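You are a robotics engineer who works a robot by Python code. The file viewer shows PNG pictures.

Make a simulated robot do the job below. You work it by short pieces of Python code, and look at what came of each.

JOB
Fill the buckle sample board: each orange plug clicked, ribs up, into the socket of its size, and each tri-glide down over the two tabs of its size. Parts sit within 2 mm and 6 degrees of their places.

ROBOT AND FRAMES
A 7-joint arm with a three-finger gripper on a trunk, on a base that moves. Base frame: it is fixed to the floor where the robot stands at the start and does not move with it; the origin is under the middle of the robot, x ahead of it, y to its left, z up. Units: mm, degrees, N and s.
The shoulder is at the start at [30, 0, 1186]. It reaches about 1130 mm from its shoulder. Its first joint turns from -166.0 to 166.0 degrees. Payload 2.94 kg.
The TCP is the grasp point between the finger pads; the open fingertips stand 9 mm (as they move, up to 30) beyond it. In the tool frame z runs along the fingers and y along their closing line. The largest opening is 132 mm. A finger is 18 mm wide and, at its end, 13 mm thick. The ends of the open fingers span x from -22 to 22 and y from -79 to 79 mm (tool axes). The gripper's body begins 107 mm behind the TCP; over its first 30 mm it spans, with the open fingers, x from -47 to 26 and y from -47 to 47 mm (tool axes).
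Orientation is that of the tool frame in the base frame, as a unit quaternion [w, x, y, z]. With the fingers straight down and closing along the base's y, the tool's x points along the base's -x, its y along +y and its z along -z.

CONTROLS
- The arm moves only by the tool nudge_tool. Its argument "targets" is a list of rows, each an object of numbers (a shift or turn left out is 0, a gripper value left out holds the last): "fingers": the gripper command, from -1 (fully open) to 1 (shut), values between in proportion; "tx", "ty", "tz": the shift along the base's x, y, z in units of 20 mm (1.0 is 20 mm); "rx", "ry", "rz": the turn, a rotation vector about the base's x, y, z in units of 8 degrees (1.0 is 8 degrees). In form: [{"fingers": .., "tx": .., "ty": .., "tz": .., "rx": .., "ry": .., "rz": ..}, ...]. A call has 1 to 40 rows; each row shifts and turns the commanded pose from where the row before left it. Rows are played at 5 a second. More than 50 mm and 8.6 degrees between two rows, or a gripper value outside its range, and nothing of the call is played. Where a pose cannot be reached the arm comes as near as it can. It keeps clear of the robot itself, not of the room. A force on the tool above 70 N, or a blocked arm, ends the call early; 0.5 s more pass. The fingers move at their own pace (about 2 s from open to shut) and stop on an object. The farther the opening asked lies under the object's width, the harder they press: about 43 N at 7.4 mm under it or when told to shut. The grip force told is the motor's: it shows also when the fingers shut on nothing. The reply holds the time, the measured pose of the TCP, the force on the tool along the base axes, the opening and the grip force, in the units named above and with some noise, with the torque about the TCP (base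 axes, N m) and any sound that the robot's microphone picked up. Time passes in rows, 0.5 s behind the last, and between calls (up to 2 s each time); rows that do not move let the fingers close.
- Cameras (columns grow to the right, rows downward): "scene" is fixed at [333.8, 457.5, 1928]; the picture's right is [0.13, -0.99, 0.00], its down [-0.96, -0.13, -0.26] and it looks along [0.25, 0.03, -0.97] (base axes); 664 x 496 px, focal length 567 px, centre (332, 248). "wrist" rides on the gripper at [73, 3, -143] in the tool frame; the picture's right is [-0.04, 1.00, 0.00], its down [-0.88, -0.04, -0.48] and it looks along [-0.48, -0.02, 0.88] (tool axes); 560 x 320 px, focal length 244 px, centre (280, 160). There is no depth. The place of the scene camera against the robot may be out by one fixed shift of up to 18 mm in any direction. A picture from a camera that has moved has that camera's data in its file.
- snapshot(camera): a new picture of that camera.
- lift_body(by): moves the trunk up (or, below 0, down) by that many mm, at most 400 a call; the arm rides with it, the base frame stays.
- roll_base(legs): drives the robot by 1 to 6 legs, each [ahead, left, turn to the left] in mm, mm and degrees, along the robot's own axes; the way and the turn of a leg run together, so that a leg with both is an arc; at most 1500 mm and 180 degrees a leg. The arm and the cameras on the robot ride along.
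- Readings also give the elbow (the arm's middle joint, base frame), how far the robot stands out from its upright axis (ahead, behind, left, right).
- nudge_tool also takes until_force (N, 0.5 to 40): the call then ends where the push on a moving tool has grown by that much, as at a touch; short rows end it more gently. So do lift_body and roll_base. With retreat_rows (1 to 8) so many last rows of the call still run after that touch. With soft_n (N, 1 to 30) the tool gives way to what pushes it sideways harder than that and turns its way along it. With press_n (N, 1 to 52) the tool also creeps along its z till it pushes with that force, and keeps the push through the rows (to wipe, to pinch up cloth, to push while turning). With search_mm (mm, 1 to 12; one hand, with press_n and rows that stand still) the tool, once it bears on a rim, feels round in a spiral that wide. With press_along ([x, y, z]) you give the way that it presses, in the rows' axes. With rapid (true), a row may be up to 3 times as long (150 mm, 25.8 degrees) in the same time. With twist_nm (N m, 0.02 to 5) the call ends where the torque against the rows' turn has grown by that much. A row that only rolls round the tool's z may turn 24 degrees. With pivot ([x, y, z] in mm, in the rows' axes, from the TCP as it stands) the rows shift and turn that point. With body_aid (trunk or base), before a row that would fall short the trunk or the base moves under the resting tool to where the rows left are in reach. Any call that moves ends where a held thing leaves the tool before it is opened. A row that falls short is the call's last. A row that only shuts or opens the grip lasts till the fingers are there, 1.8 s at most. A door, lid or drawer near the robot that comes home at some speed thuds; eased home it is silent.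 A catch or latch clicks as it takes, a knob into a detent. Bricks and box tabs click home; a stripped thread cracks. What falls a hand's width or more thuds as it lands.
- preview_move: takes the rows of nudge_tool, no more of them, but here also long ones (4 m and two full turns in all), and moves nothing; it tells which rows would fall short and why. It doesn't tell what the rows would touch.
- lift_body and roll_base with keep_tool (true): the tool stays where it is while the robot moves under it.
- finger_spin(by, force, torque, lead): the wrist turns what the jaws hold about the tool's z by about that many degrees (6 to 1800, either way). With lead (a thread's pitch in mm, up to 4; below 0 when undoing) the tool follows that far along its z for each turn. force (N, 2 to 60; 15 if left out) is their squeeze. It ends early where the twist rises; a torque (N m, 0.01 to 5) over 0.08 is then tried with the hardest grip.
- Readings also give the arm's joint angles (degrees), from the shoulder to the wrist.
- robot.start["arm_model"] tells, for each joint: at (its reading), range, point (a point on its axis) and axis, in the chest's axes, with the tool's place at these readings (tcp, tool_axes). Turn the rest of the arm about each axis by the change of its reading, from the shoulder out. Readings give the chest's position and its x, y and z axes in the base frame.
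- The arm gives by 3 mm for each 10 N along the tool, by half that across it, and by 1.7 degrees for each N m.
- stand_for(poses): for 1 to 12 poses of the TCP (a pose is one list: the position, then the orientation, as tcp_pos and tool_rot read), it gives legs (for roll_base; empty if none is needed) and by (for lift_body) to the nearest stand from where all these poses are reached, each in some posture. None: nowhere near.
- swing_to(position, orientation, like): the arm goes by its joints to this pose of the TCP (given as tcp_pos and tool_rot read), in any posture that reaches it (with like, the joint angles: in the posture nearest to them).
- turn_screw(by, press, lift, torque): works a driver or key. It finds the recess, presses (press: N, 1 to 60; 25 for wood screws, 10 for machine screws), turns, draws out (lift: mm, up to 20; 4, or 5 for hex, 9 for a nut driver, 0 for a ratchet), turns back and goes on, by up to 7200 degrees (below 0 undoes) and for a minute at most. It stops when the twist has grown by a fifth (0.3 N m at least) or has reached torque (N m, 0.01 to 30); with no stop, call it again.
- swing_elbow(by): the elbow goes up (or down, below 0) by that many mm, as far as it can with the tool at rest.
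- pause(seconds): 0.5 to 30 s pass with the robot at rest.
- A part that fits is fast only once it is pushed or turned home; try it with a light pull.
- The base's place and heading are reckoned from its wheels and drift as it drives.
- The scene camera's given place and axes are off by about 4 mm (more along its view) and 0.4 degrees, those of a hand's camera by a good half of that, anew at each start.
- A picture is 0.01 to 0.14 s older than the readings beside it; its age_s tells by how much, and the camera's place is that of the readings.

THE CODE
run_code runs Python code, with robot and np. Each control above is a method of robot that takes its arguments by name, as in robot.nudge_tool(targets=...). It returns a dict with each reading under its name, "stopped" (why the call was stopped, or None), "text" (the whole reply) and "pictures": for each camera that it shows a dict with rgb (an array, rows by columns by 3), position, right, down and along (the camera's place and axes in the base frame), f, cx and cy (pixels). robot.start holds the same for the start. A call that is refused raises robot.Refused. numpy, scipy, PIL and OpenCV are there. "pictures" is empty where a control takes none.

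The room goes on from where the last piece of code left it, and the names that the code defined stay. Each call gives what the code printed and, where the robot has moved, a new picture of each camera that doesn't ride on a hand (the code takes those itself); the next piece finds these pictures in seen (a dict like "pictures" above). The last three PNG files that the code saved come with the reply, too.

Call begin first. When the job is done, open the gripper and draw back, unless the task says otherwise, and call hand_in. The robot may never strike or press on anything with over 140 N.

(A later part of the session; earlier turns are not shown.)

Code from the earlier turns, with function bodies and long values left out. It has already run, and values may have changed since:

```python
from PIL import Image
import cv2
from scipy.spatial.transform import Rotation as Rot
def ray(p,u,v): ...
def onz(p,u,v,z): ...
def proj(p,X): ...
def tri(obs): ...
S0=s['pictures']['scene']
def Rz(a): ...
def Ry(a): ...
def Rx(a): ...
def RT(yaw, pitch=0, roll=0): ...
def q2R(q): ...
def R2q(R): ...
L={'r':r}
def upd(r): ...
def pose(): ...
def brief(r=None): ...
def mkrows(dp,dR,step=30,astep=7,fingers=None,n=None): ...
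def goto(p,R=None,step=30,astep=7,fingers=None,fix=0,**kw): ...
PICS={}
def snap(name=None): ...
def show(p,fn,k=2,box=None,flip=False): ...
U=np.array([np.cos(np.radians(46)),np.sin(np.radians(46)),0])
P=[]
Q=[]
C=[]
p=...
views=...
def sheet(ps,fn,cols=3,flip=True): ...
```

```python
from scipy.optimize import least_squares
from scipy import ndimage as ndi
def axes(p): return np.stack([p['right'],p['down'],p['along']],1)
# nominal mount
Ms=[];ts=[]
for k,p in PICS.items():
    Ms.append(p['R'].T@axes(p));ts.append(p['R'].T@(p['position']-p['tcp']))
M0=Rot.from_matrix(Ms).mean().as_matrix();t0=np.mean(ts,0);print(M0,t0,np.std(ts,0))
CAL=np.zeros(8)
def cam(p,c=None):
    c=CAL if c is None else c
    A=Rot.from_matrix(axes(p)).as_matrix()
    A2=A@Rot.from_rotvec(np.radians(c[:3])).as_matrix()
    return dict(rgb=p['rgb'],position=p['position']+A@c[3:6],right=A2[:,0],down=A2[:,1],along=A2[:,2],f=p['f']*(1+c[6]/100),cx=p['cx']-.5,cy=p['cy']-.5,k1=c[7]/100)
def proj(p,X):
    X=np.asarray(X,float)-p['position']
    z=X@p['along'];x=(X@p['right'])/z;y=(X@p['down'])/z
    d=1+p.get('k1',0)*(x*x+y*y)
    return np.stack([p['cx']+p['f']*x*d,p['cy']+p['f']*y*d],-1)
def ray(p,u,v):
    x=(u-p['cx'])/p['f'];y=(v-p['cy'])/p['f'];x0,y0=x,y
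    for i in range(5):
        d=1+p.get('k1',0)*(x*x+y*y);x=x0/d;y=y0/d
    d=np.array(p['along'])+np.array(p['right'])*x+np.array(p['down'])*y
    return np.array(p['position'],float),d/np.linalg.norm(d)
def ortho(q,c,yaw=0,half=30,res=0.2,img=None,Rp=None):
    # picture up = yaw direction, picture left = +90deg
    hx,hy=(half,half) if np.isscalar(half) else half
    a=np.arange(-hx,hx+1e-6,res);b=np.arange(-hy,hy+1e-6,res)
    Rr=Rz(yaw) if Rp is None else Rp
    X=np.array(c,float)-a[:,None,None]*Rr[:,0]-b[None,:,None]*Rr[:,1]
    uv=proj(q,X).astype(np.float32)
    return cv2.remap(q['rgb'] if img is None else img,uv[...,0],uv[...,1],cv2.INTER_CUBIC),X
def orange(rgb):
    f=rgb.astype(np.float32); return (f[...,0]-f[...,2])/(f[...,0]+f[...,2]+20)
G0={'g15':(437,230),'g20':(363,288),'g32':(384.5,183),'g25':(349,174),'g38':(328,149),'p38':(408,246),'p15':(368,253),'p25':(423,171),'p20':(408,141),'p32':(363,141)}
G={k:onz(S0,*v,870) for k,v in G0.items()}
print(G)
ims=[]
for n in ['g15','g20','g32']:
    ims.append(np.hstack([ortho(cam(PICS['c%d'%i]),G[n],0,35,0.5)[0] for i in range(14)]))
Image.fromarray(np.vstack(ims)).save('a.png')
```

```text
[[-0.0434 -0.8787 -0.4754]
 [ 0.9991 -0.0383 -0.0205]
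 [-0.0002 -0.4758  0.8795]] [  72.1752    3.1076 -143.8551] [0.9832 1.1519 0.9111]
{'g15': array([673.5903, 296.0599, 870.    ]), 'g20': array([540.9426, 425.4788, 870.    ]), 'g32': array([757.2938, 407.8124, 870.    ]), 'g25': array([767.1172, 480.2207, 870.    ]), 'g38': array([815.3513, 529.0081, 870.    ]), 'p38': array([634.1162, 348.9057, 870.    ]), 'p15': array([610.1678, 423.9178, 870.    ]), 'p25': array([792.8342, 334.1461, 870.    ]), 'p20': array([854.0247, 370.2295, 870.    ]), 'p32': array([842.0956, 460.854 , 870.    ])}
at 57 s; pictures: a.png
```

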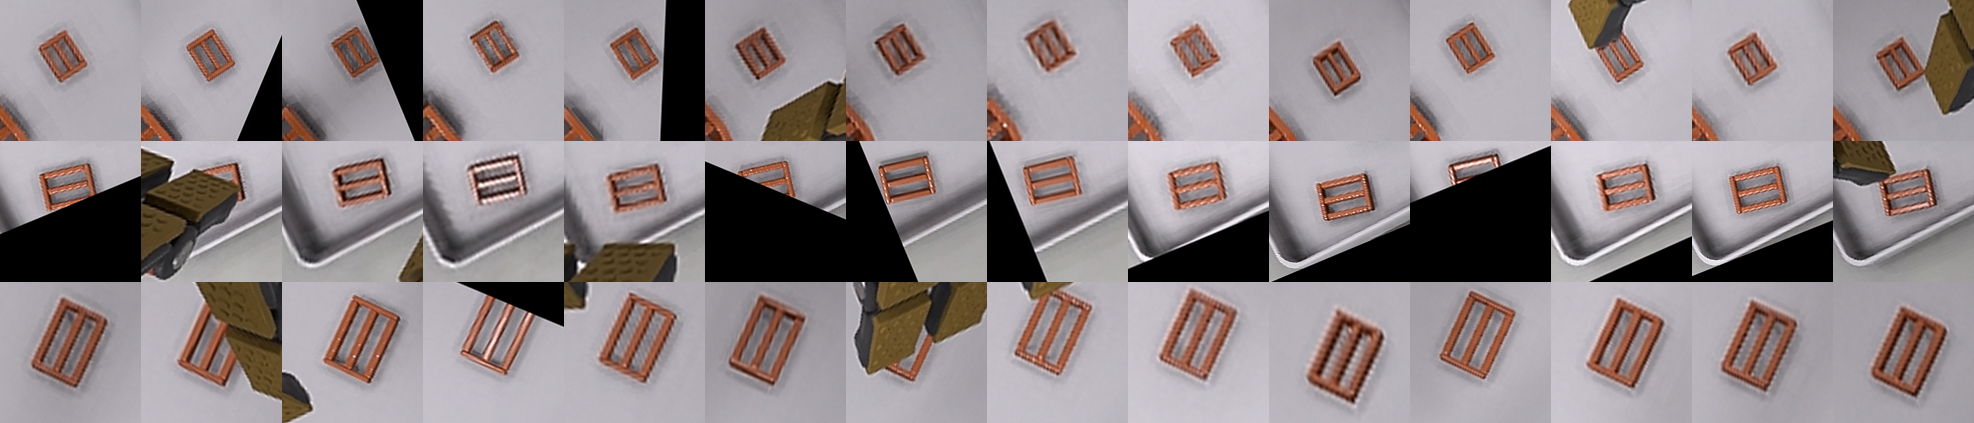

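```python
for k,p in PICS.items():
    print(k,(p['R'].T@(p['position']-p['tcp'])).round(2),Rot.from_matrix(M0.T@p['R'].T@axes(p)).as_rotvec(degrees=True).round(2))
good={'g15':[0,1,3,4,5,6,7,8,9,10,12,13],'g20':[2,3,4,6,7,8,9,11,12],'g32':[0,2,4,5,8,9,10,11,12,13]}
def redness(rgb):
    f=rgb.astype(np.float32); return (f[...,0]-f[...,1])/(f[...,0]+f[...,1]+20)
def blob(q,c,half=35,res=0.2,th=0.09):
    im,X=ortho(q,c,0,half,res)
    m=redness(cv2.GaussianBlur(im,(0,0),1.5))>th
    m&=(im[...,2].astype(int)*1.0>0.35*im[...,1])|(redness(im)>0.2)
    lab,n=ndi.label(ndi.binary_closing(m,iterations=2))
    best=None
    for i in range(1,n+1):
        pts=np.argwhere(lab==i)
        if len(pts)*res*res<40: continue
        d=np.linalg.norm(pts.mean(0)-np.array(m.shape)/2)
        if best is None or d<best[0]: best=(d,pts)
    h=cv2.convexHull(best[1][:,::-1].astype(np.int32));mm=cv2.moments(h)
    cx,cy=mm['m10']/mm['m00'],mm['m01']/mm['m00']
    return X[0,0]+np.array([-cy*res,-cx*res,0]),mm['m00']*res*res,h,im
def getobs():
    obs=[]
    for j,n in enumerate(good):
        for i in good[n]:
            q=cam(PICS['c%d'%i]);X,a,h,im=blob(q,G[n]);obs.append((j,'c%d'%i,proj(q,X),a))
    return obs
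for it in range(2):
    obs=getobs()
    def res(x):
        c=np.r_[x[:8]]
        return np.r_[np.concatenate([proj(cam(PICS[k],c),x[8+3*j:11+3*j])-uv for j,k,uv,a in obs]),x[:3]/0.3*0.2,x[3:6]/2.5*0.2,x[6]/1*0.2,x[7]/3*0.2]
    sol=least_squares(res,np.r_[CAL,np.concatenate([G[n] for n in good])],loss='soft_l1',f_scale=0.3)
    CAL=sol.x[:8]
    for j,n in enumerate(good): G[n]=sol.x[8+3*j:11+3*j]
    print(sol.x.round(2),np.sqrt(np.mean(sol.fun[:-8]**2)))
for o,e in zip(obs,sol.fun[:-8].reshape(-1,2)): print(o[0],o[1],o[2].round(),round(o[3]),e.round(2))
```

```text
b0 [  71.39    3.39 -145.72] [-0.06  0.13  0.04]
b1 [  73.17    1.68 -143.03] [-0.04 -0.06 -0.01]
b2 [  71.82    1.88 -144.8 ] [-0.11 -0.04  0.03]
b3 [  71.7     2.67 -142.42] [-0.03  0.04 -0.03]
t0 [  71.49    3.62 -142.88] [0.09 0.03 0.01]
t1 [  73.44    4.92 -143.41] [ 0.04  0.   -0.04]
t2 [  71.12    3.84 -145.01] [ 0.08 -0.21  0.06]
c0 [  72.62    3.98 -142.41] [ 0.09 -0.1   0.18]
c1 [  73.18    1.34 -144.66] [-0.1   0.01  0.1 ]
c2 [  72.12    1.39 -143.9 ] [ 0.02  0.02 -0.07]
c3 [  73.66    2.48 -144.55] [ 0.08 -0.06  0.06]
c4 [  70.61    2.88 -145.12] [ 0.09  0.06 -0.14]
c5 [  72.67    5.22 -143.27] [-0.17 -0.05  0.1 ]
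c6 [  73.93    4.05 -143.96] [ 0.05  0.08 -0.06]
c7 [  73.12    4.16 -144.21] [-0.05  0.06  0.03]
c8 [  70.26    1.98 -144.55] [ 0.18 -0.03 -0.04]
c9 [  71.31    3.74 -143.78] [-0.01  0.05 -0.07]
c10 [  71.44    2.27 -143.11] [-0.03 -0.02 -0.03]
c11 [  72.31    4.75 -142.71] [-0.02 -0.02 -0.11]
c12 [  71.93    2.03 -143.42] [-0.1   0.15 -0.02]
c13 [  72.42    3.   -144.04] [ 0.01 -0.04  0.01]
[  0.09   0.24  -0.46  -2.65  -0.77   1.47  -1.3   -0.1  686.45 293.68 857.89 549.53 427.03 857.66 771.49 409.83 857.86] 2.259030141469934
[  0.09   0.24  -0.46  -2.64  -0.79   1.51  -1.3   -0.15 686.44 293.69 857.87 549.55 427.03 857.67 771.46 409.81 857.88] 2.1109040702945867
0 c0 [182. 100.] 410 [-0.45  0.47]
0 c1 [187.  45.] 407 [ 1.18 -0.36]
0 c3 [353.  57.] 403 [-0.15 -0.16]
0 c4 [246.  17.] 399 [-0.08  0.1 ]
0 c5 [207. 186.] 428 [-1.09 -0.17]
0 c6 [268. 201.] 430 [0.17 1.41]
0 c7 [271. 171.] 423 [ 0.02 -0.19]
0 c8 [206.  94.] 411 [ 1.1  -0.42]
0 c9 [192. 118.] 440 [-0.33 -0.07]
0 c10 [177.  88.] 404 [0.35 0.19]
0 c12 [224. 116.] 425 [-0.59 -0.14]
0 c13 [183. 172.] 1884 [15.95  2.2 ]
1 c2 [344. 195.] 606 [-0.3   0.21]
1 c3 [283. 193.] 572 [-0.03  0.19]
1 c4 [361. 131.] 594 [-0.41  0.11]
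1 c6 [170.  23.] 581 [0.16 1.52]
1 c7 [196.  25.] 589 [ 0.18 -0.12]
1 c8 [356.  28.] 582 [ 1.12 -0.44]
1 c9 [402.  40.] 587 [-0.01 -0.14]
1 c11 [345.  46.] 579 [0.42 0.12]
1 c12 [421.  45.] 574 [-0.43 -0.86]
2 c0 [261. 200.] 1149 [0.01 0.36]
2 c2 [148. 107.] 1120 [-0.35 -0.01]
2 c4 [189. 124.] 1140 [0.41 0.02]
2 c5 [328. 211.] 1158 [-1.19 -0.41]
2 c8 [267. 178.] 1144 [ 0.94 -0.57]
2 c9 [270. 187.] 1244 [-0.08 -0.04]
2 c10 [259. 211.] 1112 [0.9  0.18]
2 c11 [250. 223.] 1163 [-0.19  0.19]
2 c12 [288. 215.] 1161 [-0.43 -0.2 ]
2 c13 [273. 257.] 1190 [-0.03  0.1 ]
at 57 s; pictures: none, as the robot has not moved
```

```python
good['g15'].remove(13)
MODE={'wp':0,'wr':0}
def cam(p,c=None,wp=None,wr=None):
    c=CAL if c is None else c
    wp=MODE['wp'] if wp is None else wp; wr=MODE['wr'] if wr is None else wr
    A=Rot.from_matrix(axes(p)).as_matrix()
    B=p['R']@M0
    A=Rot.from_rotvec(wr*Rot.from_matrix(B@A.T).as_rotvec()).as_matrix()@A
    pos=p['position']*(1-wp)+wp*(p['tcp']+A@M0.T@t0)
    A2=A@Rot.from_rotvec(np.radians(c[:3])).as_matrix()
    return dict(rgb=p['rgb'],position=pos+A@c[3:6],right=A2[:,0],down=A2[:,1],along=A2[:,2],f=p['f']*(1+c[6]/100),cx=p['cx']-.5,cy=p['cy']-.5,k1=c[7]/100)
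obs=getobs()
for wp,wr in [(0,0),(1,0),(1,1),(0,1),(.5,0),(.5,.5),(-1,0)]:
    def res(x):
        c=np.r_[x[:8]]
        return np.r_[np.concatenate([proj(cam(PICS[k],c,wp,wr),x[8+3*j:11+3*j])-uv for j,k,uv,a in obs]),x[:3]/0.3*0.2,x[3:6]/2.5*0.2,x[6]/1*0.2,x[7]/3*0.2]
    sol=least_squares(res,np.r_[CAL,np.concatenate([G[n] for n in good])])
    print(wp,wr,sol.x.round(2),np.sqrt(np.mean(sol.fun[:-8]**2)))
```

```text
0 0 [  0.13   0.27  -0.26  -2.89  -0.52   3.48  -1.55  -0.99 686.34 294.07 857.72 550.09 427.45 857.81 771.33 409.46 857.9 ] 0.5043282445316262
1 0 [ -0.     0.21   0.12  -3.17  -3.63  -1.13   1.64   1.64 684.11 294.2  855.51 550.62 426.67 854.6  769.51 407.43 854.81] 0.4910130464334886
1 1 [  0.07   0.16   0.14  -2.9   -3.03  -1.37   1.22   1.54 684.17 293.84 855.77 550.28 427.04 855.09 770.23 407.6  854.71] 0.518963622752415
0 1 [  0.28   0.18  -0.22  -2.33   0.86   2.36  -2.39  -0.91 686.46 293.14 858.3  549.16 428.07 858.9  772.87 409.9  858.03] 0.5480299303092183
0.5 0 [  0.07   0.25  -0.07  -3.05  -2.06   1.26   0.04   0.3  685.22 294.18 856.64 550.4  427.03 856.22 770.37 408.45 856.35] 0.38763979869257054
0.5 0.5 [  0.12   0.21  -0.06  -2.84  -1.56   0.91  -0.27   0.31 685.26 293.86 856.84 550.09 427.28 856.61 770.93 408.59 856.35] 0.3948213627450366
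-1 0 [  0.22   0.3   -0.6   -2.46   2.51   7.43  -4.73  -3.36 688.64 293.56 859.79 549.21 428.48 860.91 773.53 411.49 861.05] 1.0049584032583085
at 57 s; pictures: none, as the robot has not moved
```

```python
def dcam(p):
    A=Rot.from_matrix(axes(p)).as_matrix()
    return p['position']-(p['tcp']+A@M0.T@t0)
for k,p in PICS.items(): print(k,p['tcp'],dcam(p).round(2))
goto([640,370,935],RT(25))
seq=[(0,0,0),(2,0,0),(2,0,0),(6,0,0),(10,0,0),(20,0,0),(-40,0,0),(0,20,0),(0,-20,0),(0,0,20),(0,0,-20)]
cum=np.zeros(3)
for i,d in enumerate(seq):
    cum+=d
    upd(robot.nudge_tool(targets=mkrows(np.array(d,float),np.eye(3))));upd(robot.pause(seconds=0.5));p=snap('d%d'%i)
    q=cam(p,wp=0);X=blob(q,G['g32'])[0];q=cam(p,wp=1);X1=blob(q,G['g32'])[0]
    print(d,(p['tcp']-cum).round(1),(p['position']-cum).round(1),dcam(p).round(2),X[:2].round(1),X1[:2].round(1))
```

```text
b0 [ 327.7  600.  1002.1] [0.2  1.14 1.94]
b1 [310.2 508.7 952.3] [ 0.54 -1.76 -0.78]
b2 [381.5 579.7 947.9] [ 1.4  -0.48  1.08]
b3 [329.1 518.9 942.1] [ 1.    0.55 -1.04]
t0 [600.7 369.4 951.6] [ 0.18  0.75 -1.09]
t1 [700.6 400.  949.7] [-2.    1.08 -0.49]
t2 [789.9 450.6 948.2] [0.68 0.5  1.06]
c0 [659.1 388.3 953.6] [-0.88  0.26 -1.56]
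c1 [639.1 381.4 928.5] [ 1.38 -1.3   0.93]
c2 [650.5 367.4 938.6] [1.51 0.71 0.02]
c3 [669.9 381.8 990.6] [1.86 0.14 0.58]
c4 [ 651.   378.4 1009.3] [0.07 1.35 1.15]
c5 [639.7 402.4 941.1] [ 0.59  1.87 -0.38]
c6 [660.  390.1 934. ] [0.26 2.2  0.04]
c7 [ 659.6  388.9 1001.8] [0.77 1.23 0.43]
c8 [ 650.3  381.2 1019.5] [ 1.83 -0.47  0.46]
c9 [620.9 358.6 934.1] [0.45 1.04 0.28]
c10 [689.9 401.7 934.8] [ 0.93 -0.56 -0.89]
c11 [639.2 368.5 950.5] [-0.84  1.62 -0.67]
c12 [639.9 371.7 949.4] [ 0.79 -0.45 -0.11]
c13 [601.  349.5 923.7] [-0.15 -0.32  0.17]
(0, 0, 0) [639.6 368.3 937.3] [ 573.2  342.  1079.9] [-0.05  2.39 -1.23] [772.1 410.8] [773.3 408.8]
(2, 0, 0) [639.1 370.1 935.3] [ 572.1  341.4 1080.9] [-0.53 -0.01  1.82] [772.6 410.4] [771.5 409.8]
(2, 0, 0) [637.6 369.3 937.2] [ 572.6  341.7 1080.1] [ 1.4   0.92 -0.94] [771.8 409.8] [771.2 409.2]
(6, 0, 0) [639.6 368.8 935.7] [ 574.1  341.2 1081.1] [0.67 1.08 1.48] [773.3 410.7] [771.4 409.1]
(10, 0, 0) [640.2 369.5 936.3] [ 574.3  341.8 1079.6] [ 0.3   0.68 -0.66] [771.9 409.9] [772.1 409.4]
(20, 0, 0) [638.6 369.4 936.2] [ 572.4  340.9 1079.6] [ 0.21  0.09 -0.42] [771.8 409.6] [771.9 409.6]
(-40, 0, 0) [640.7 369.5 936.5] [ 572.3  341.7 1081.3] [-2.14  0.7   0.89] [772.2 410.2] [773.6 409.2]
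(0, 20, 0) [639.2 371.1 936. ] [ 572.8  343.1 1079.5] [-0.15  0.58 -0.4 ] [771.8 410.1] [772.3 409.7]
(0, -20, 0) [639.3 371.1 936.2] [ 572.9  342.  1080.4] [-0.12 -0.33  0.35] [772.2 409.8] [772. 410.]
(0, 0, 20) [638.8 371.5 936.2] [ 572.8  342.6 1080.4] [ 0.36 -0.43  0.33] [772.3 410.1] [771.7 410.4]
(0, 0, -20) [638.6 369.6 938.1] [ 573.8  343.2 1079.9] [ 1.35  2.34 -2.11] [771.9 411.1] [772.4 409.4]
at 71 s; pictures: scene
```

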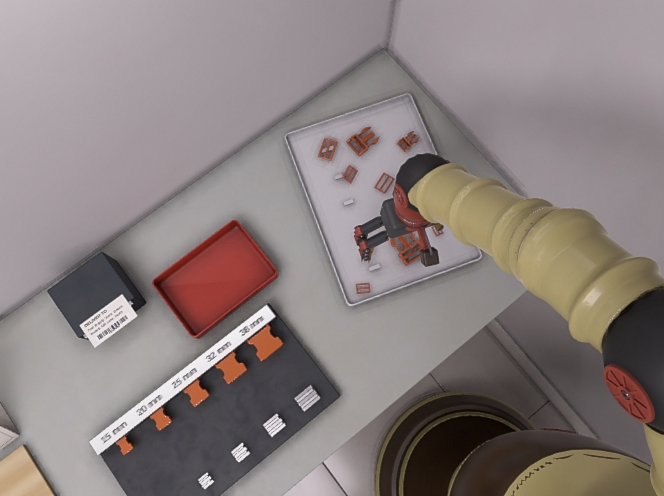

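```python
cums=np.cumsum(np.array(seq,float),0)
ps=[PICS['d%d'%i] for i in range(len(seq))]
mp=np.mean([p['position']-c for p,c in zip(ps,cums)],0)
Am=Rot.from_matrix([axes(p) for p in ps]).mean().as_matrix()
for p,c,d in zip(ps,cums,seq):
    p2=dict(p);p2['position']=mp+c
    q=cam(p2,wp=0);X=blob(q,G['g32'])[0];Y=blob(q,G['g15'])[0]
    p2['right'],p2['down'],p2['along']=Am.T
    q=cam(p2,wp=0);X1=blob(q,G['g32'])[0];Y1=blob(q,G['g15'])[0]
    print(d,X[:2].round(2),Y[:2].round(2),'|',X1[:2].round(2),Y1[:2].round(2),Rot.from_matrix(axes(p)@Am.T).as_rotvec(degrees=True).round(2),Rot.from_matrix(p['R']@M0@Am.T).as_rotvec(degrees=True).round(2))
```

```text
(0, 0, 0) [772.29 410.89] [686.71 294.63] | [772.12 410.63] [686.53 294.49] [ 0.01 -0.03  0.05] [-0.16 -0.01  0.06]
(2, 0, 0) [772.9  410.74] [687.18 294.55] | [772.42 410.5 ] [686.86 294.42] [ 0.03 -0.07  0.02] [-0.16 -0.01  0.06]
(2, 0, 0) [772.32 410.12] [686.76 294.1 ] | [772.1  410.24] [686.58 294.25] [-0.03 -0.04 -0.01] [-0.16 -0.01  0.06]
(6, 0, 0) [771.56 411.18] [685.97 294.98] | [771.86 411.03] [686.14 294.82] [0.01 0.04 0.04] [-0.16 -0.01  0.06]
(10, 0, 0) [771.15 410.27] [685.7 294.3] | [771.47 410.72] [685.9  294.64] [-0.07  0.04 -0.03] [-0.16 -0.01  0.06]
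(20, 0, 0) [772.85 410.86] [686.97 294.41] | [772.6  410.84] [686.8  294.42] [ 0.   -0.04 -0.01] [-0.16 -0.01  0.06]
(-40, 0, 0) [771.98 410.15] [686.41 294.16] | [772.12 410.43] [686.58 294.32] [-0.02  0.03 -0.04] [-0.16 -0.01  0.06]
(0, 20, 0) [772.73 409.17] [687.16 293.17] | [772.85 409.2 ] [687.21 293.19] [-0.02  0.02  0.01] [-0.02 -0.09  0.06]
(0, -20, 0) [772.21 409.72] [686.61 293.8 ] | [772.2  409.45] [686.67 293.54] [0.06 0.01 0.  ] [-0.02 -0.09  0.06]
(0, 0, 20) [772.44 409.39] [686.95 293.39] | [772.32 409.59] [686.82 293.63] [-0.05 -0.02  0.  ] [-0.02 -0.09  0.06]
(0, 0, -20) [771.4  409.97] [685.73 293.95] | [771.73 409.84] [686.09 293.69] [ 0.07  0.06 -0.02] [-0.02 -0.09  0.06]
at 71 s; pictures: none, as the robot has not moved
```

```python
MODE['wp']=0.33;MODE['wr']=0.25
def camd(p,c=None,d=None):
    q=cam(p,c)
    d=p.get('d') if d is None else d
    if d is not None:
        q['position']=q['position']+d[:3]
        Rr=Rot.from_rotvec(np.radians(d[3:6])).as_matrix()
        for k in ('right','down','along'): q[k]=Rr@q[k]
    return q
obs=getobs()
keys=sorted(set(o[1] for o in obs))
def res(x):
    c=x[:8];D=x[17:].reshape(-1,6)
    qs={k:camd(PICS[k],c,D[i]) for i,k in enumerate(keys)}
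    return np.r_[np.concatenate([proj(qs[k],x[8+3*j:11+3*j])-uv for j,k,uv,a in obs])/0.12,x[:3]/0.2,x[3:6]/2.2,x[6]/0.3,x[7]/0.5,(D[:,:3]/0.4).ravel(),(D[:,3:]/0.04).ravel()]
sol=least_squares(res,np.r_[CAL,np.concatenate([G[n] for n in good]),np.zeros(6*len(keys))])
print(sol.x[:17].round(2),np.sqrt(np.mean(sol.fun[:2*len(obs)]**2))*0.12)
print(np.sqrt(np.diag(np.linalg.inv(sol.jac.T@sol.jac)))[:17].round(2))
CAL=sol.x[:8]
for j,n in enumerate(good): G[n]=sol.x[8+3*j:11+3*j]
for i,k in enumerate(keys): PICS[k]['d']=sol.x[17:].reshape(-1,6)[i];print(k,PICS[k]['d'].round(2))
from PIL import ImageDraw
def grid(im,X,step=10,lab=None,fr=None):
    # draws world (or frame fr=(origin,yaw)) grid ticks
    I=Image.fromarray(im);d=ImageDraw.Draw(I)
    Y=X if fr is None else (X-fr[0])@Rz(fr[1])
    a=Y[:,0,0];b=Y[0,:,1]
    for v in np.arange(np.ceil(a.min()/step)*step,a.max(),step):
        i=np.interp(-v,-a,np.arange(len(a)));d.line([(0,i),(12,i)],fill=(0,255,0));d.text((14,i-5),'%g'%v,fill=(0,255,0))
        for w in np.arange(np.ceil(b.min()/step)*step,b.max(),step):
            j=np.interp(-w,-b,np.arange(len(b)));d.line([(j-2,i),(j+2,i)],fill=(0,255,0));d.line([(j,i-2),(j,i+2)],fill=(0,255,0))
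    for w in np.arange(np.ceil(b.min()/step)*step,b.max(),step):
        j=np.interp(-w,-b,np.arange(len(b)));d.line([(j,0),(j,12)],fill=(0,255,0));d.text((j+2,12),'%g'%w,fill=(0,255,0))
    if lab: d.text((40,im.shape[0]-14),lab,fill=(255,255,0))
    return np.array(I)
im,X=ortho(camd(PICS['c8']),[730,410,858],0,(240,220),0.4)
Image.fromarray(grid(im,X,20)).save('a.png')
```

```text
[ -0.05  -0.03   0.    -1.74  -1.98  -0.84  -0.12   0.13 685.25 293.42 856.94 549.79 427.88 856.55 771.78 408.65 856.82] 0.02919063410388413
[0.07 0.11 0.14 0.49 0.5  1.02 0.24 0.37 0.3  0.36 0.75 0.43 0.37 0.75 0.5  0.37 0.81]
c0 [-0.09 -0.21  0.01 -0.01  0.   -0.01]
c1 [-0.47  0.22 -0.18  0.01  0.02  0.  ]
c10 [ 0.35  0.32  0.06  0.01 -0.01  0.02]
c11 [ 0.01  0.1   0.44  0.01  0.   -0.02]
c12 [-0.17 -0.48 -0.12 -0.02  0.01  0.01]
c13 [-0.02  0.12  0.03  0.   -0.    0.01]
c2 [ 0.48  0.31  0.2   0.02 -0.02 -0.01]
c3 [ 0.39  0.02  0.09  0.01 -0.01  0.01]
c4 [ 0.01  0.26 -0.12  0.01 -0.    0.  ]
c5 [-0.34 -0.5  -0.17 -0.02  0.02 -0.02]
c6 [ 0.47 -0.65  0.29 -0.04 -0.02  0.  ]
c7 [ 0.01  0.23 -0.3   0.02 -0.   -0.01]
c8 [-0.66  0.35 -0.14  0.02  0.04 -0.  ]
c9 [ 0.04 -0.1  -0.1  -0.01 -0.    0.01]
at 71 s; pictures: a.png
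```

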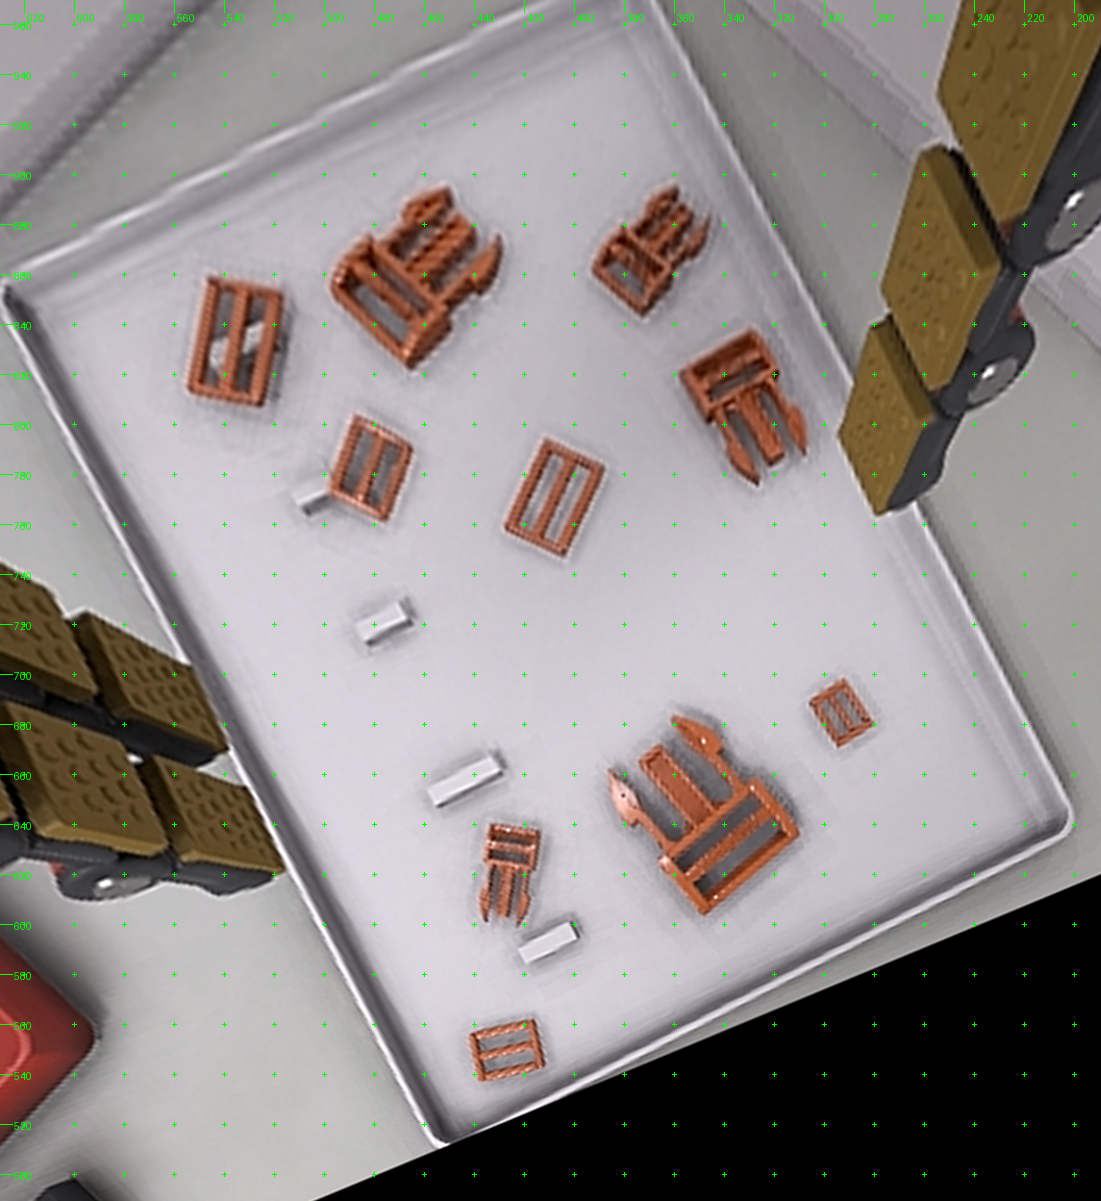

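```python
def fcmd(w): return float(np.clip(1-2*w/132.,-1,1))
def grip(w,n=2):
    f=fcmd(w)
    return upd(robot.nudge_tool(targets=[{'fingers':f}]+[{}]*n))
goto([720,375,925],RT(0))
ps=[]
for w in [80,60,45,30,15,0]:
    grip(w);brief();ps.append(snap('f%d'%w))
ims=[cv2.resize(p['rgb'][::-1,::-1][0:260,120:440],None,fx=2,fy=2,interpolation=cv2.INTER_CUBIC) for p in ps]
Image.fromarray(np.vstack([np.hstack(ims[:3]),np.hstack(ims[3:])])).save('a.png')
```

```text
t 74.1 p [720.6, 373.2, 921.7] yaw/roll/pitch [-0.2 -0.5  0.1] F [0.8, 0.0, -0.1] T [0.01, -0.04, -0.03] w 80.2 g 0.3 stop None ['mean force: [-0.09, 0.15, 0.01]']
t 75.5 p [720.5, 373.2, 921.7] yaw/roll/pitch [-0.3  0.1  0.2] F [0.5, -0.2, -0.1] T [0.03, 0.0, -0.02] w 60.4 g 0.1 stop None ['mean force: [0.01, 0.12, 0.02]']
t 76.9 p [720.8, 373.1, 921.7] yaw/roll/pitch [-0.3 -0.   0.3] F [0.0, 0.5, 0.4] T [0.01, -0.01, 0.0] w 45.4 g 0.0 stop None ['mean force: [0.23, 0.12, 0.02]']
t 78.1 p [720.6, 373.3, 921.7] yaw/roll/pitch [-0.3 -0.1  0.5] F [1.0, -0.5, 0.3] T [0.03, 0.0, -0.01] w 30.1 g 0.1 stop None ['mean force: [-0.04, 0.23, 0.13]']
t 79.3 p [720.8, 374.8, 921.7] yaw/roll/pitch [-0.3 -0.1 -0.1] F [-0.1, 1.1, 0.5] T [-0.02, 0.02, -0.02] w 15.0 g 0.0 stop None ['mean force: [-0.15, -0.03, -0.07]']
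t 80.7 p [721.2, 374.6, 922.7] yaw/roll/pitch [-0.3 -0.1 -0. ] F [0.4, 0.9, 0.0] T [0.03, -0.01, -0.03] w 0.0 g 33.8 stop None ['mean force: [0.12, -0.27, 0.09]']
at 81 s; pictures: scene, a.png
```

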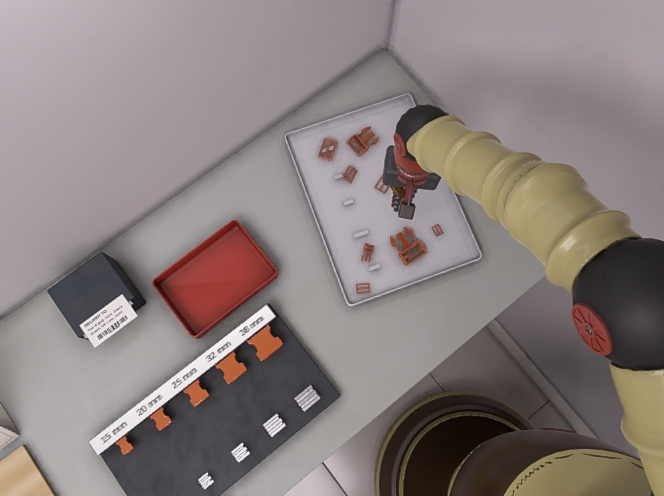

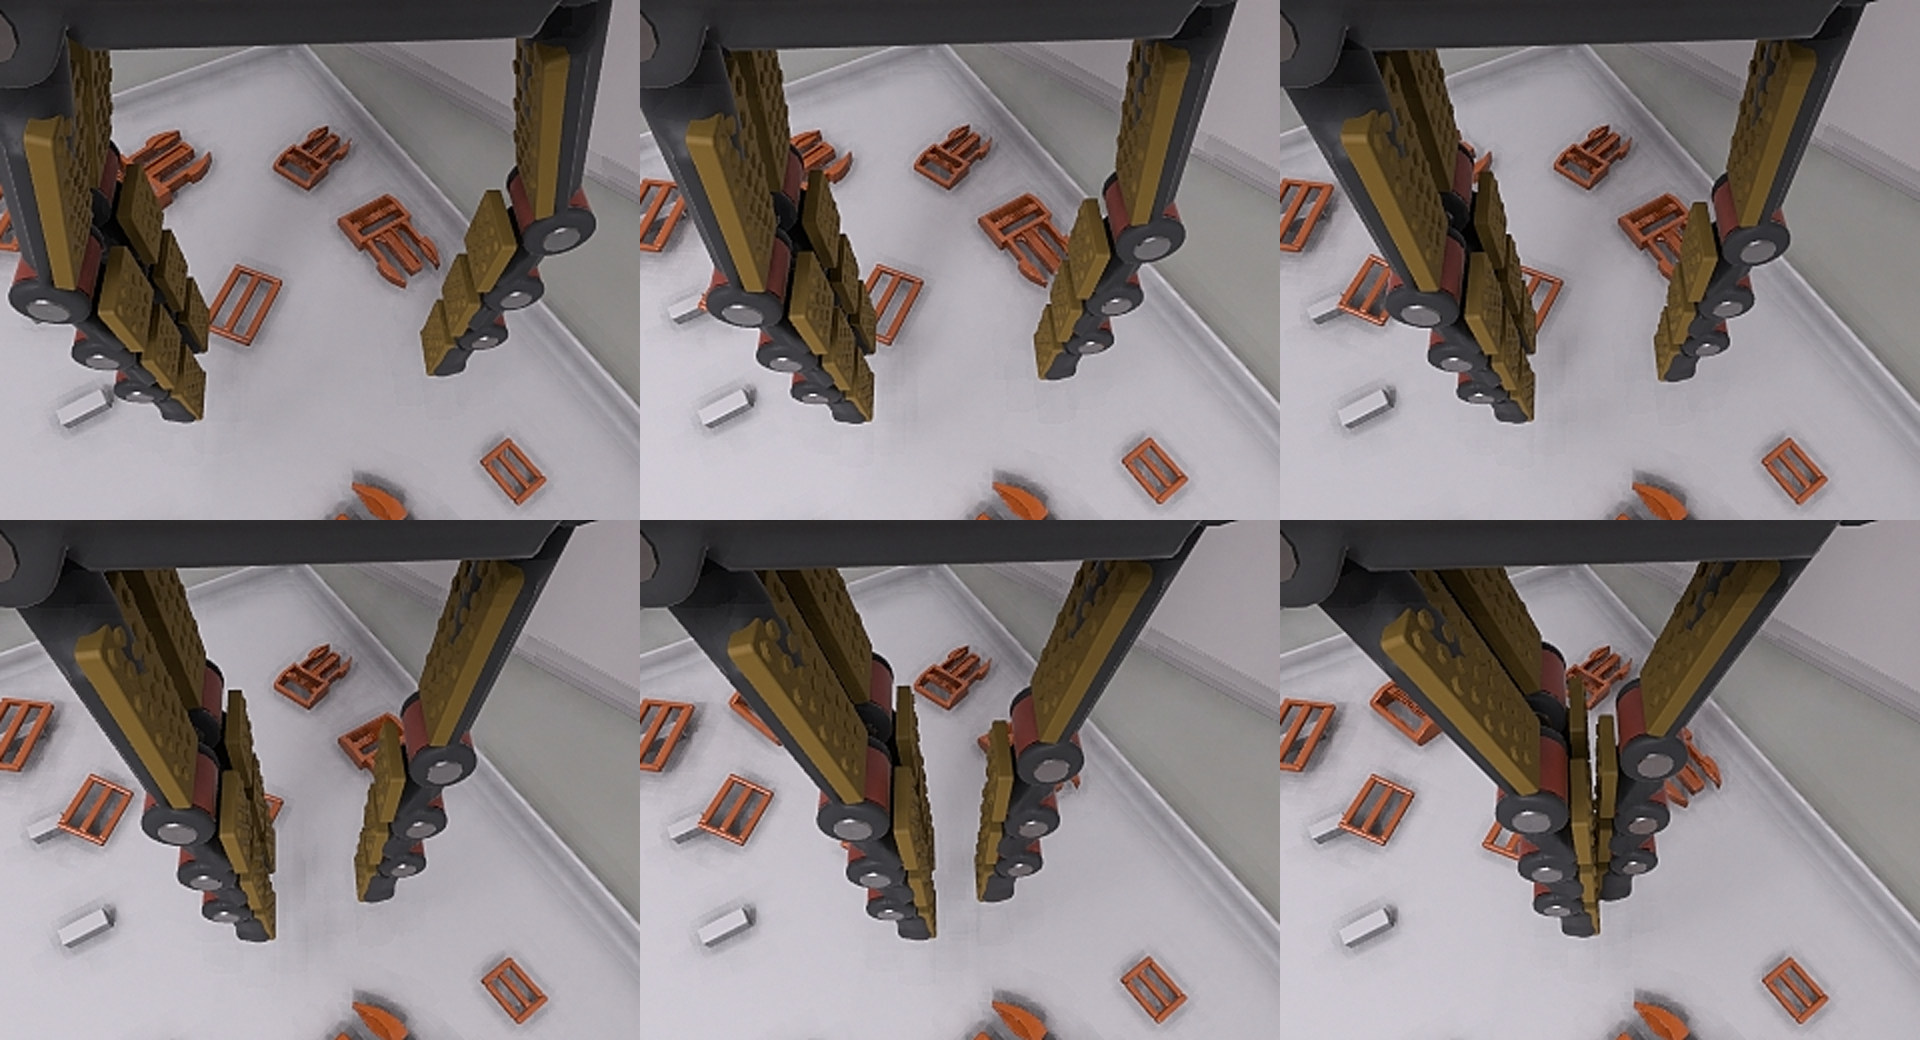

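```python
def mv(d,n=None,step=30,hold=0,dR=None,**kw):
    rows=mkrows(np.array(d,float),np.eye(3) if dR is None else dR,step=step,n=n)+[{}]*hold
    return upd(robot.nudge_tool(targets=rows,**kw))
def meanF(r=None):
    r=r or L['r']; return np.array(r.get('mean force',r['wrist_force']),float)
def still(t=0.8):
    r=upd(robot.pause(seconds=t)); return meanF(r)
TOOL_T=lambda: t0+M0@CAL[3:6]
def toolpose(p):
    q=camd(p);A=axes(q)@Rot.from_rotvec(np.radians(CAL[:3])).as_matrix().T
    R=A@M0.T
    return q['position']-R@TOOL_T(),R
grip(50)
goto([720,375,893],RT(0));brief()
r=mv([0,0,-16],n=16,until_force=3);print(r['text'])
F=still();p=snap();print(F,L['r']['tcp_pos'],toolpose(p)[0])
```

```text
t 83.3 p [719.9, 374.9, 893.3] yaw/roll/pitch [ 0.2 -0.  -0.1] F [1.9, 0.0, 1.4] T [0.01, 0.0, 0.01] w 50.2 g 0.1 stop None 
clock: 86.1
tcp_pos: [720.4, 376.2, 882.3]
tool_rot: [0.001, -0.002, 1.0, -0.001]
wrist_force: [-0.3, 0.0, -0.4]
torque: [0.01, 0.05, 0.03]
width: 50.2
grip_force: 0.1
joint angles: [-31.7, 36.7, 24.4, 78.2, 0.1, 40.4, 31.4]
elbow: [456.8, 215.0, 1444.3]
joints allow a turn about the tool's z of: [140.0, -200.0]
trunk travel left (down, up): [-255.0, 285.0]
robot x, y, heading: [128.5, 31.9, 0.1]
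stands out: [656.0, 276.0, 408.0, 271.0]
chest position: [137.0, 34.2, 1189.9]
chest axes: [[1.0, 0.0001, -0.0051], [-0.0001, 1.0, -0.0038], [0.0051, 0.0038, 1.0]]
stopped in row 11: the force on the tool changed by as much as was asked; the commanded pose now lies on the row's line, as far along as the tool got
[0.18 0.   0.28] [720.3, 376.2, 882.3] [720.0977 376.9966 883.3708]
at 87 s; pictures: scene
```

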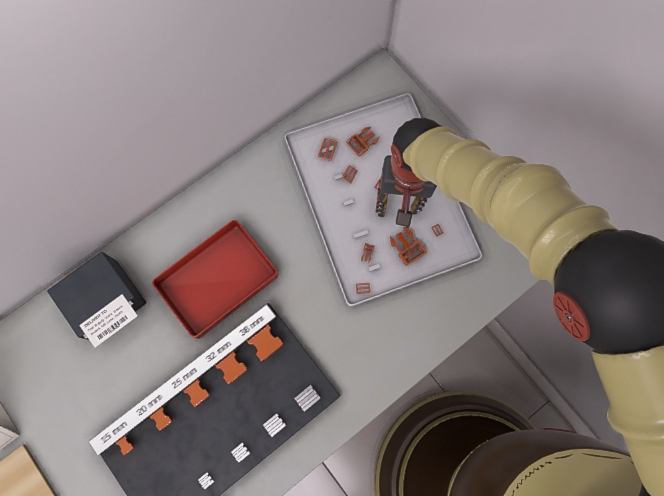

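```python
mv([0,0,-1.0]);print(still())
mv([0,0,-0.5]);print(still())
mv([0,0,5.5])
for w in [70,60,50,40,30,20,8]:
    grip(w)
    r=mv([0,0,-9],n=12,until_force=3);z=r['tcp_pos'][2];F0=still(0.5)
    p=snap('touch%d'%w);za=toolpose(p)[0][2]
    mv([0,0,-1.0]);F=still();p=snap()
    print(w,z,za.round(2),F0,F,L['r']['tcp_pos'],toolpose(p)[0].round(2))
    mv([0,0,5.0])
```

```text
[1.29 0.2  2.46]
[1.67 0.21 2.64]
70 881.8 882.11 [0.   0.2  0.11] [-0.6  -0.33  2.72] [719.0, 375.6, 881.5] [718.62 375.99 882.01]
60 883.4 883.42 [ 0.1   0.23 -0.33] [-0.43 -0.11  1.98] [718.6, 376.0, 883.3] [719.49 376.36 883.28]
50 884.1 884.12 [ 0.41 -0.07  0.43] [-0.82 -0.11  2.37] [718.8, 374.6, 884.1] [719.64 375.12 883.92]
40 883.9 883.78 [-0.13  0.    0.58] [-1.04 -0.21  2.38] [719.1, 375.9, 883.6] [719.69 376.18 883.56]
30 883.4 884.02 [-0.02 -0.04  0.52] [-0.54  0.35  2.38] [718.3, 374.9, 883.4] [718.39 375.96 884.01]
20 883.3 883.62 [0.16 0.1  0.5 ] [-0.87 -0.41  2.34] [719.8, 375.9, 883.3] [719.72 376.06 883.09]
8 882.1 882.31 [-0.02  0.09  0.27] [-0.7   0.24  2.04] [719.6, 375.8, 882.1] [719.37 376.06 882.29]
at 131 s; pictures: scene
```

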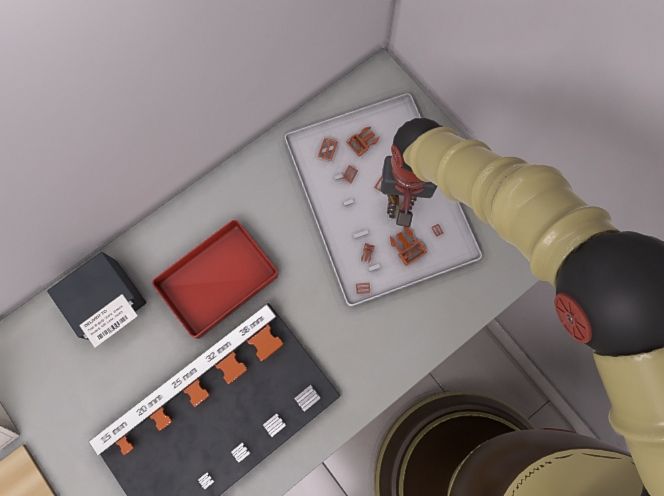

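```python
def tipz(w): return 29.0-(w-36)**2/600
mv([0,0,60]);grip(132)
goto([420,500,980],RT(46))
def f2(u,v,k=2): return (559-((u+.5)/k-.5),319-((v+.5)/k-.5))
q1,q2,q3=[camd(PICS[k]) for k in ('b1','b2','b3')]
for n,a,b,c in [('sock38 top front R',(628,191),(651,345),(621,292)),('sock38 top front L',(538,192),(541,348),(531,293)),('rail front R',(652,124),(678,259),(640,246)),('board corner',(704,443),None,(737,555)),('tab38 back R',(631,347),(657,572),(635,438)),('plinth38 front R',(636,403),None,(644,501)),('redtray',(716,58),(750,166),(696,206))]:
    o=[(q,*f2(*uv)) for q,uv in zip((q1,q2,q3),(a,b,c)) if uv]
    print(n,tri(o))
im,X=ortho(camd(PICS['b0']),[330,650,880],46,(150,260),0.4)
Image.fromarray(grid(im,X,20,fr=(np.zeros(3),46))).save('a.png')
```

```text
sock38 top front R (array([428.8832, 563.4025, 887.0609]), [array([-0. ,  1.2]), array([ 0.9, -0.7]), array([-0.8, -0.6])])
sock38 top front L (array([392.0332, 598.8502, 888.7256]), [array([-0.2,  1.2]), array([ 0.9, -0.7]), array([-0.5, -0.7])])
rail front R (array([473.2813, 582.7957, 893.0842]), [array([ 0.3, -0.6]), array([0.9, 0.2]), array([-0.9,  0.5])])
board corner (array([346.7022, 446.3487, 866.7631]), [array([0.4, 0. ]), array([-0.6, -0. ])])
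tab38 back R (array([359.1093, 501.5513, 874.0188]), [array([0. , 0.6]), array([ 0.2, -0.3]), array([-0.3, -0.5])])
plinth38 front R (array([336.8509, 480.8259, 875.1813]), [array([ 0.4, -0. ]), array([-0.5,  0. ])])
redtray (array([556.926 , 593.0432, 889.9388]), [array([ 0.2, -1.3]), array([0.4, 0.6]), array([-0.3,  0.7])])
at 138 s; pictures: scene, a.png
```

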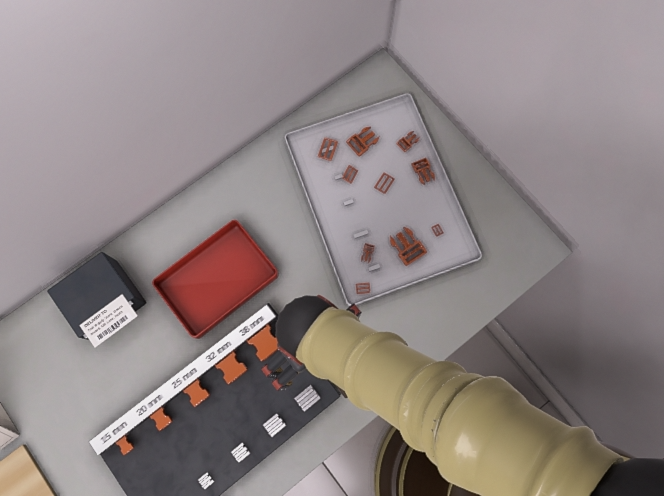

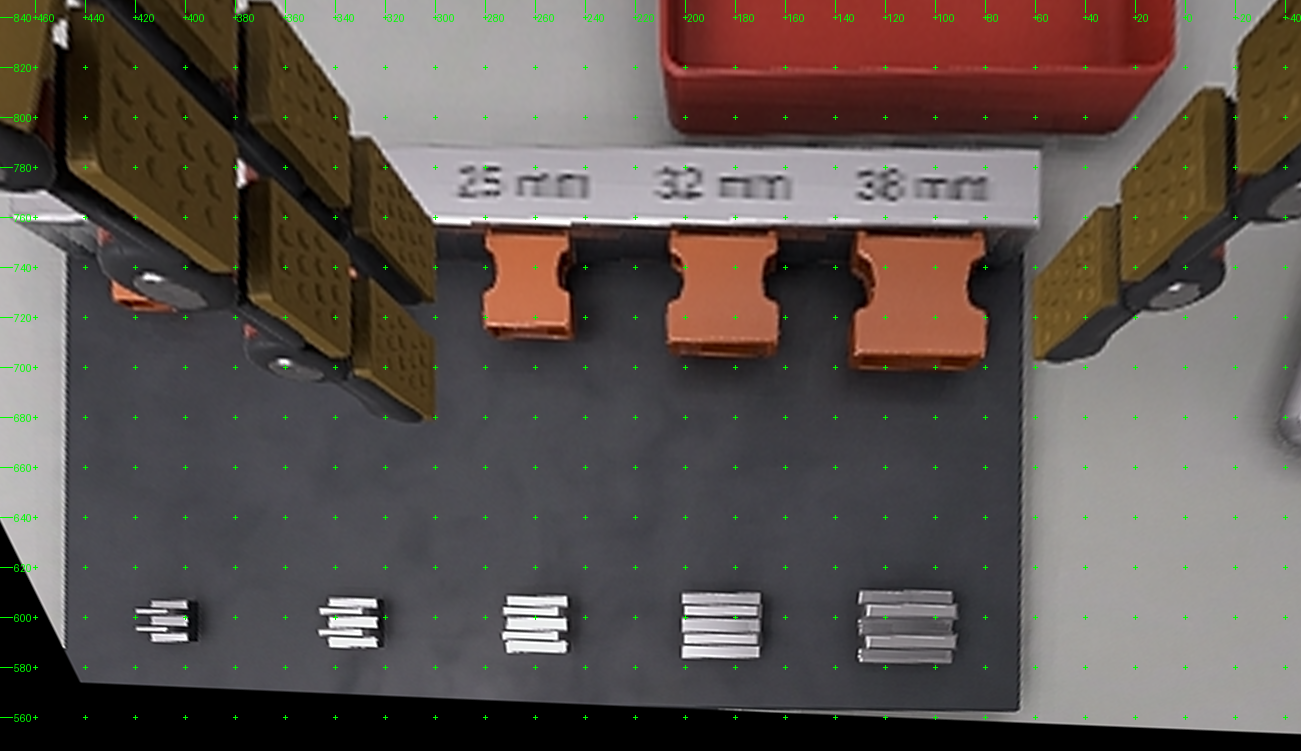

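```python
BY=46.3
def B(u,v,z): return Rz(BY)@np.array([u,v,z],float)
def toB(X): return np.asarray(X)@Rz(BY)
SZ=[38,32,25,20,15]
VV={38:109,32:182,25:255,20:328,15:401}
def look(name,p,R,**kw):
    r=goto(p,R,**kw)
    if r['stopped']: raise Exception(r['stopped'])
    upd(robot.pause(seconds=0.5));return snap(name)
goto(B(660,109,930),RT(BY))
for n in SZ:
    look('A%d'%n,B(655,VV[n],905),RT(BY));brief()
for n in SZ[::-1]:
    look('B%d'%n,B(765,VV[n],920),RT(BY));brief()
sheet([PICS['A%d'%n] for n in SZ]+[PICS['B%d'%n] for n in SZ],'a.png',3)
```

```text
t 139.8 p [374.0, 548.1, 904.3] yaw/roll/pitch [46.3  0.   0. ] F [-0.5, -0.4, -0.2] T [0.01, -0.02, -0.01] w 131.8 g 0.1 stop None ['mean force: [0.25, 0.27, -0.18]']
t 141.4 p [321.7, 599.1, 904.5] yaw/roll/pitch [46.3  0.2 -0.2] F [0.2, 0.2, -0.1] T [-0.01, -0.04, 0.01] w 131.8 g 0.1 stop None ['mean force: [0.39, 0.06, -0.32]']
t 143.0 p [268.4, 650.8, 906.8] yaw/roll/pitch [46.3 -0.  -0.1] F [0.3, 0.4, 0.0] T [0.01, 0.03, -0.02] w 131.8 g 0.1 stop None ['mean force: [-0.02, -0.34, 0.45]']
STOPPED stopped in row 2: the arm was blocked (arm near the robot's body); the commanded pose is now the measured one
Traceback (most recent call last):
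  File "code18", line 13, in <module>
    look('A%d'%n,B(655,VV[n],905),RT(BY));brief()
    ~~~~^^^^^^^^^^^^^^^^^^^^^^^^^^^^^^^^^
  File "code18", line 9, in look
    if r['stopped']: raise Exception(r['stopped'])
                     ^^^^^^^^^^^^^^^^^^^^^^^^^^^^^
Exception: stopped in row 2: the arm was blocked (arm near the robot's body); the commanded pose is now the measured one
at 144 s; pictures: scene
```

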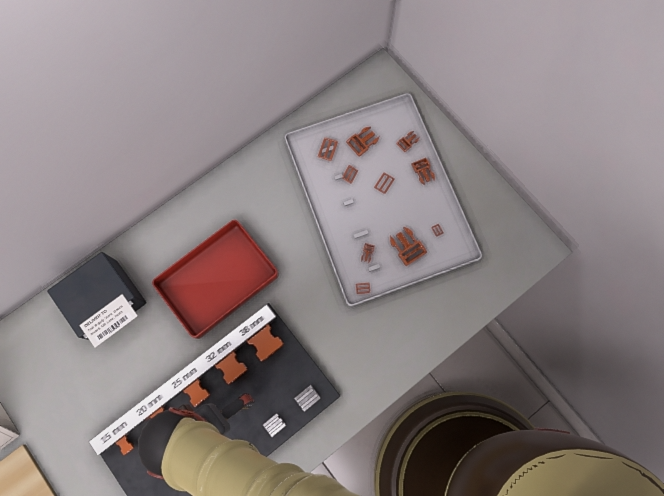

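```python
print(L['r']['text'])
def prev(p,R):
    p0,Ra=pose()
    r=robot.preview_move(targets=mkrows(np.array(p,float)-p0,R@Ra.T));print(r['text'])
prev(B(655,328,905),RT(BY));prev(B(655,401,905),RT(BY));prev(B(597,401,905),RT(BY))
sheet([PICS['A%d'%n] for n in SZ[:3]],'a.png',2)
```

```text
clock: 144.4
tcp_pos: [262.8, 658.6, 908.8]
tool_rot: [0.001, -0.393, 0.919, 0.003]
wrist_force: [0.7, 0.5, 0.0]
torque: [0.03, 0.04, -0.01]
width: 131.8
grip_force: 0.1
joint angles: [-80.9, 28.6, 27.3, 80.9, 0.1, 42.6, 34.6]
elbow: [209.3, 337.3, 1450.3]
out of reach, approached as far as the arm can: row 2 (row 2: the arm would meet the robot's body; short by 3.0 mm and 0.0 degrees)
joints allow a turn about the tool's z of: [130.0, -200.0]
trunk travel left (down, up): [-228.0, 312.0]
robot x, y, heading: [128.5, 31.9, 0.1]
stands out: [270.0, 276.0, 703.0, 271.0]
chest position: [134.0, 36.5, 1163.4]
chest axes: [[1.0, 0.0002, -0.0021], [-0.0002, 1.0, -0.005], [0.0021, 0.005, 1.0]]
stops so far: 1
stopped in row 2: the arm was blocked (arm near the robot's body); the commanded pose is now the measured one
would fall short: row 2, 3 (row 2: the arm would meet the robot's body; short by 8.0 mm and 0.0 degrees; no clear posture reaches the last pose from here; it does with the base -71.0 mm ahead and 71.0 to the left; it does with the tool turned by [0.0, 15.0, 0.0] degrees about the base axes; with body_aid the robot looks for a place from which the rows are in reach)
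would fall short: row 1, 2, 3, 4, 5 (row 1: the arm would meet the robot's body; short by 7.0 mm and 0.0 degrees; no clear posture reaches the last pose from here; it does with the base -141.0 mm ahead and 141.0 to the left; it does with the tool turned by [-1.0, 30.0, 0.0] degrees about the base axes; with body_aid the robot looks for a place from which the rows are in reach)
would fall short: row 1, 2, 3, 4, 5 (row 1: the arm would meet the robot's body; short by 4.0 mm and 0.0 degrees; no clear posture reaches the last pose from here; it does with the base -141.0 mm ahead and 141.0 to the left; it does with the tool turned by [-1.0, 30.0, 0.0] degrees about the base axes; with body_aid the robot looks for a place from which the rows are in reach)
at 144 s; pictures: scene, a.png
```

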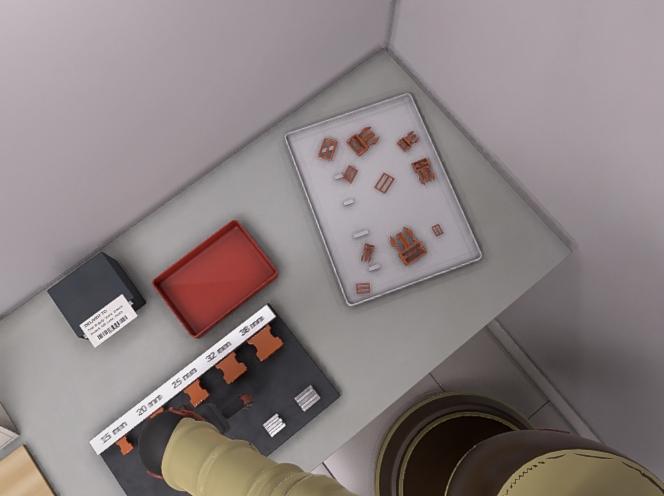

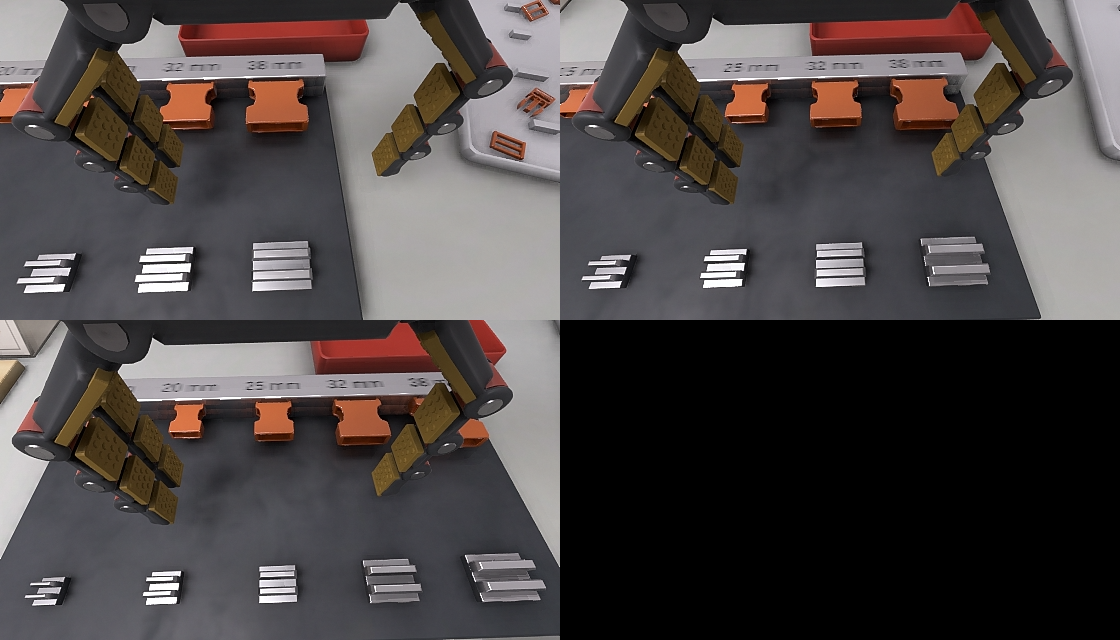

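```python
mv([20,-20,100]);brief()
goto([520,330,1020],RT(0));brief()
r=upd(robot.roll_base(legs=[[25,0,0],[0,0,50]]));print(r['text'])
for v in (109,401):
    prev(B(597,v,905),RT(BY))
prev([850,470,885],RT(46))
```

```text
t 145.7 p [281.9, 638.1, 1007.9] yaw/roll/pitch [46.3  0.2 -0.3] F [-0.2, 0.3, -1.1] T [0.03, 0.0, 0.03] w 131.8 g 0.0 stop None ['stops so far: 1']
t 148.9 p [518.6, 330.0, 1019.2] yaw/roll/pitch [ 0.1 -0.2  0.2] F [0.1, 0.1, -0.6] T [-0.02, 0.01, -0.03] w 131.8 g 0.0 stop None ['stops so far: 1']
clock: 152.0
tcp_pos: [174.8, 520.7, 1019.1]
tool_rot: [0.0, -0.424, 0.906, -0.004]
wrist_force: [0.5, -0.9, -0.3]
torque: [-0.01, 0.01, 0.0]
width: 131.8
grip_force: 0.0
joint angles: [-40.0, 1.4, 30.5, 106.4, -0.1, 41.8, 39.9]
elbow: [173.8, 208.3, 1570.5]
trunk travel left (down, up): [-243.0, 297.0]
robot x, y, heading: [154.8, 31.0, 50.2]
stands out: [456.0, 275.0, 390.0, 270.0]
chest position: [155.0, 34.1, 1178.1]
chest axes: [[0.6419, 0.7668, -0.0027], [-0.7668, 0.6419, -0.0033], [-0.0008, 0.0042, 1.0]]
stops so far: 1
every row is in reach
every row is in reach
every row is in reach
at 152 s; pictures: scene
```

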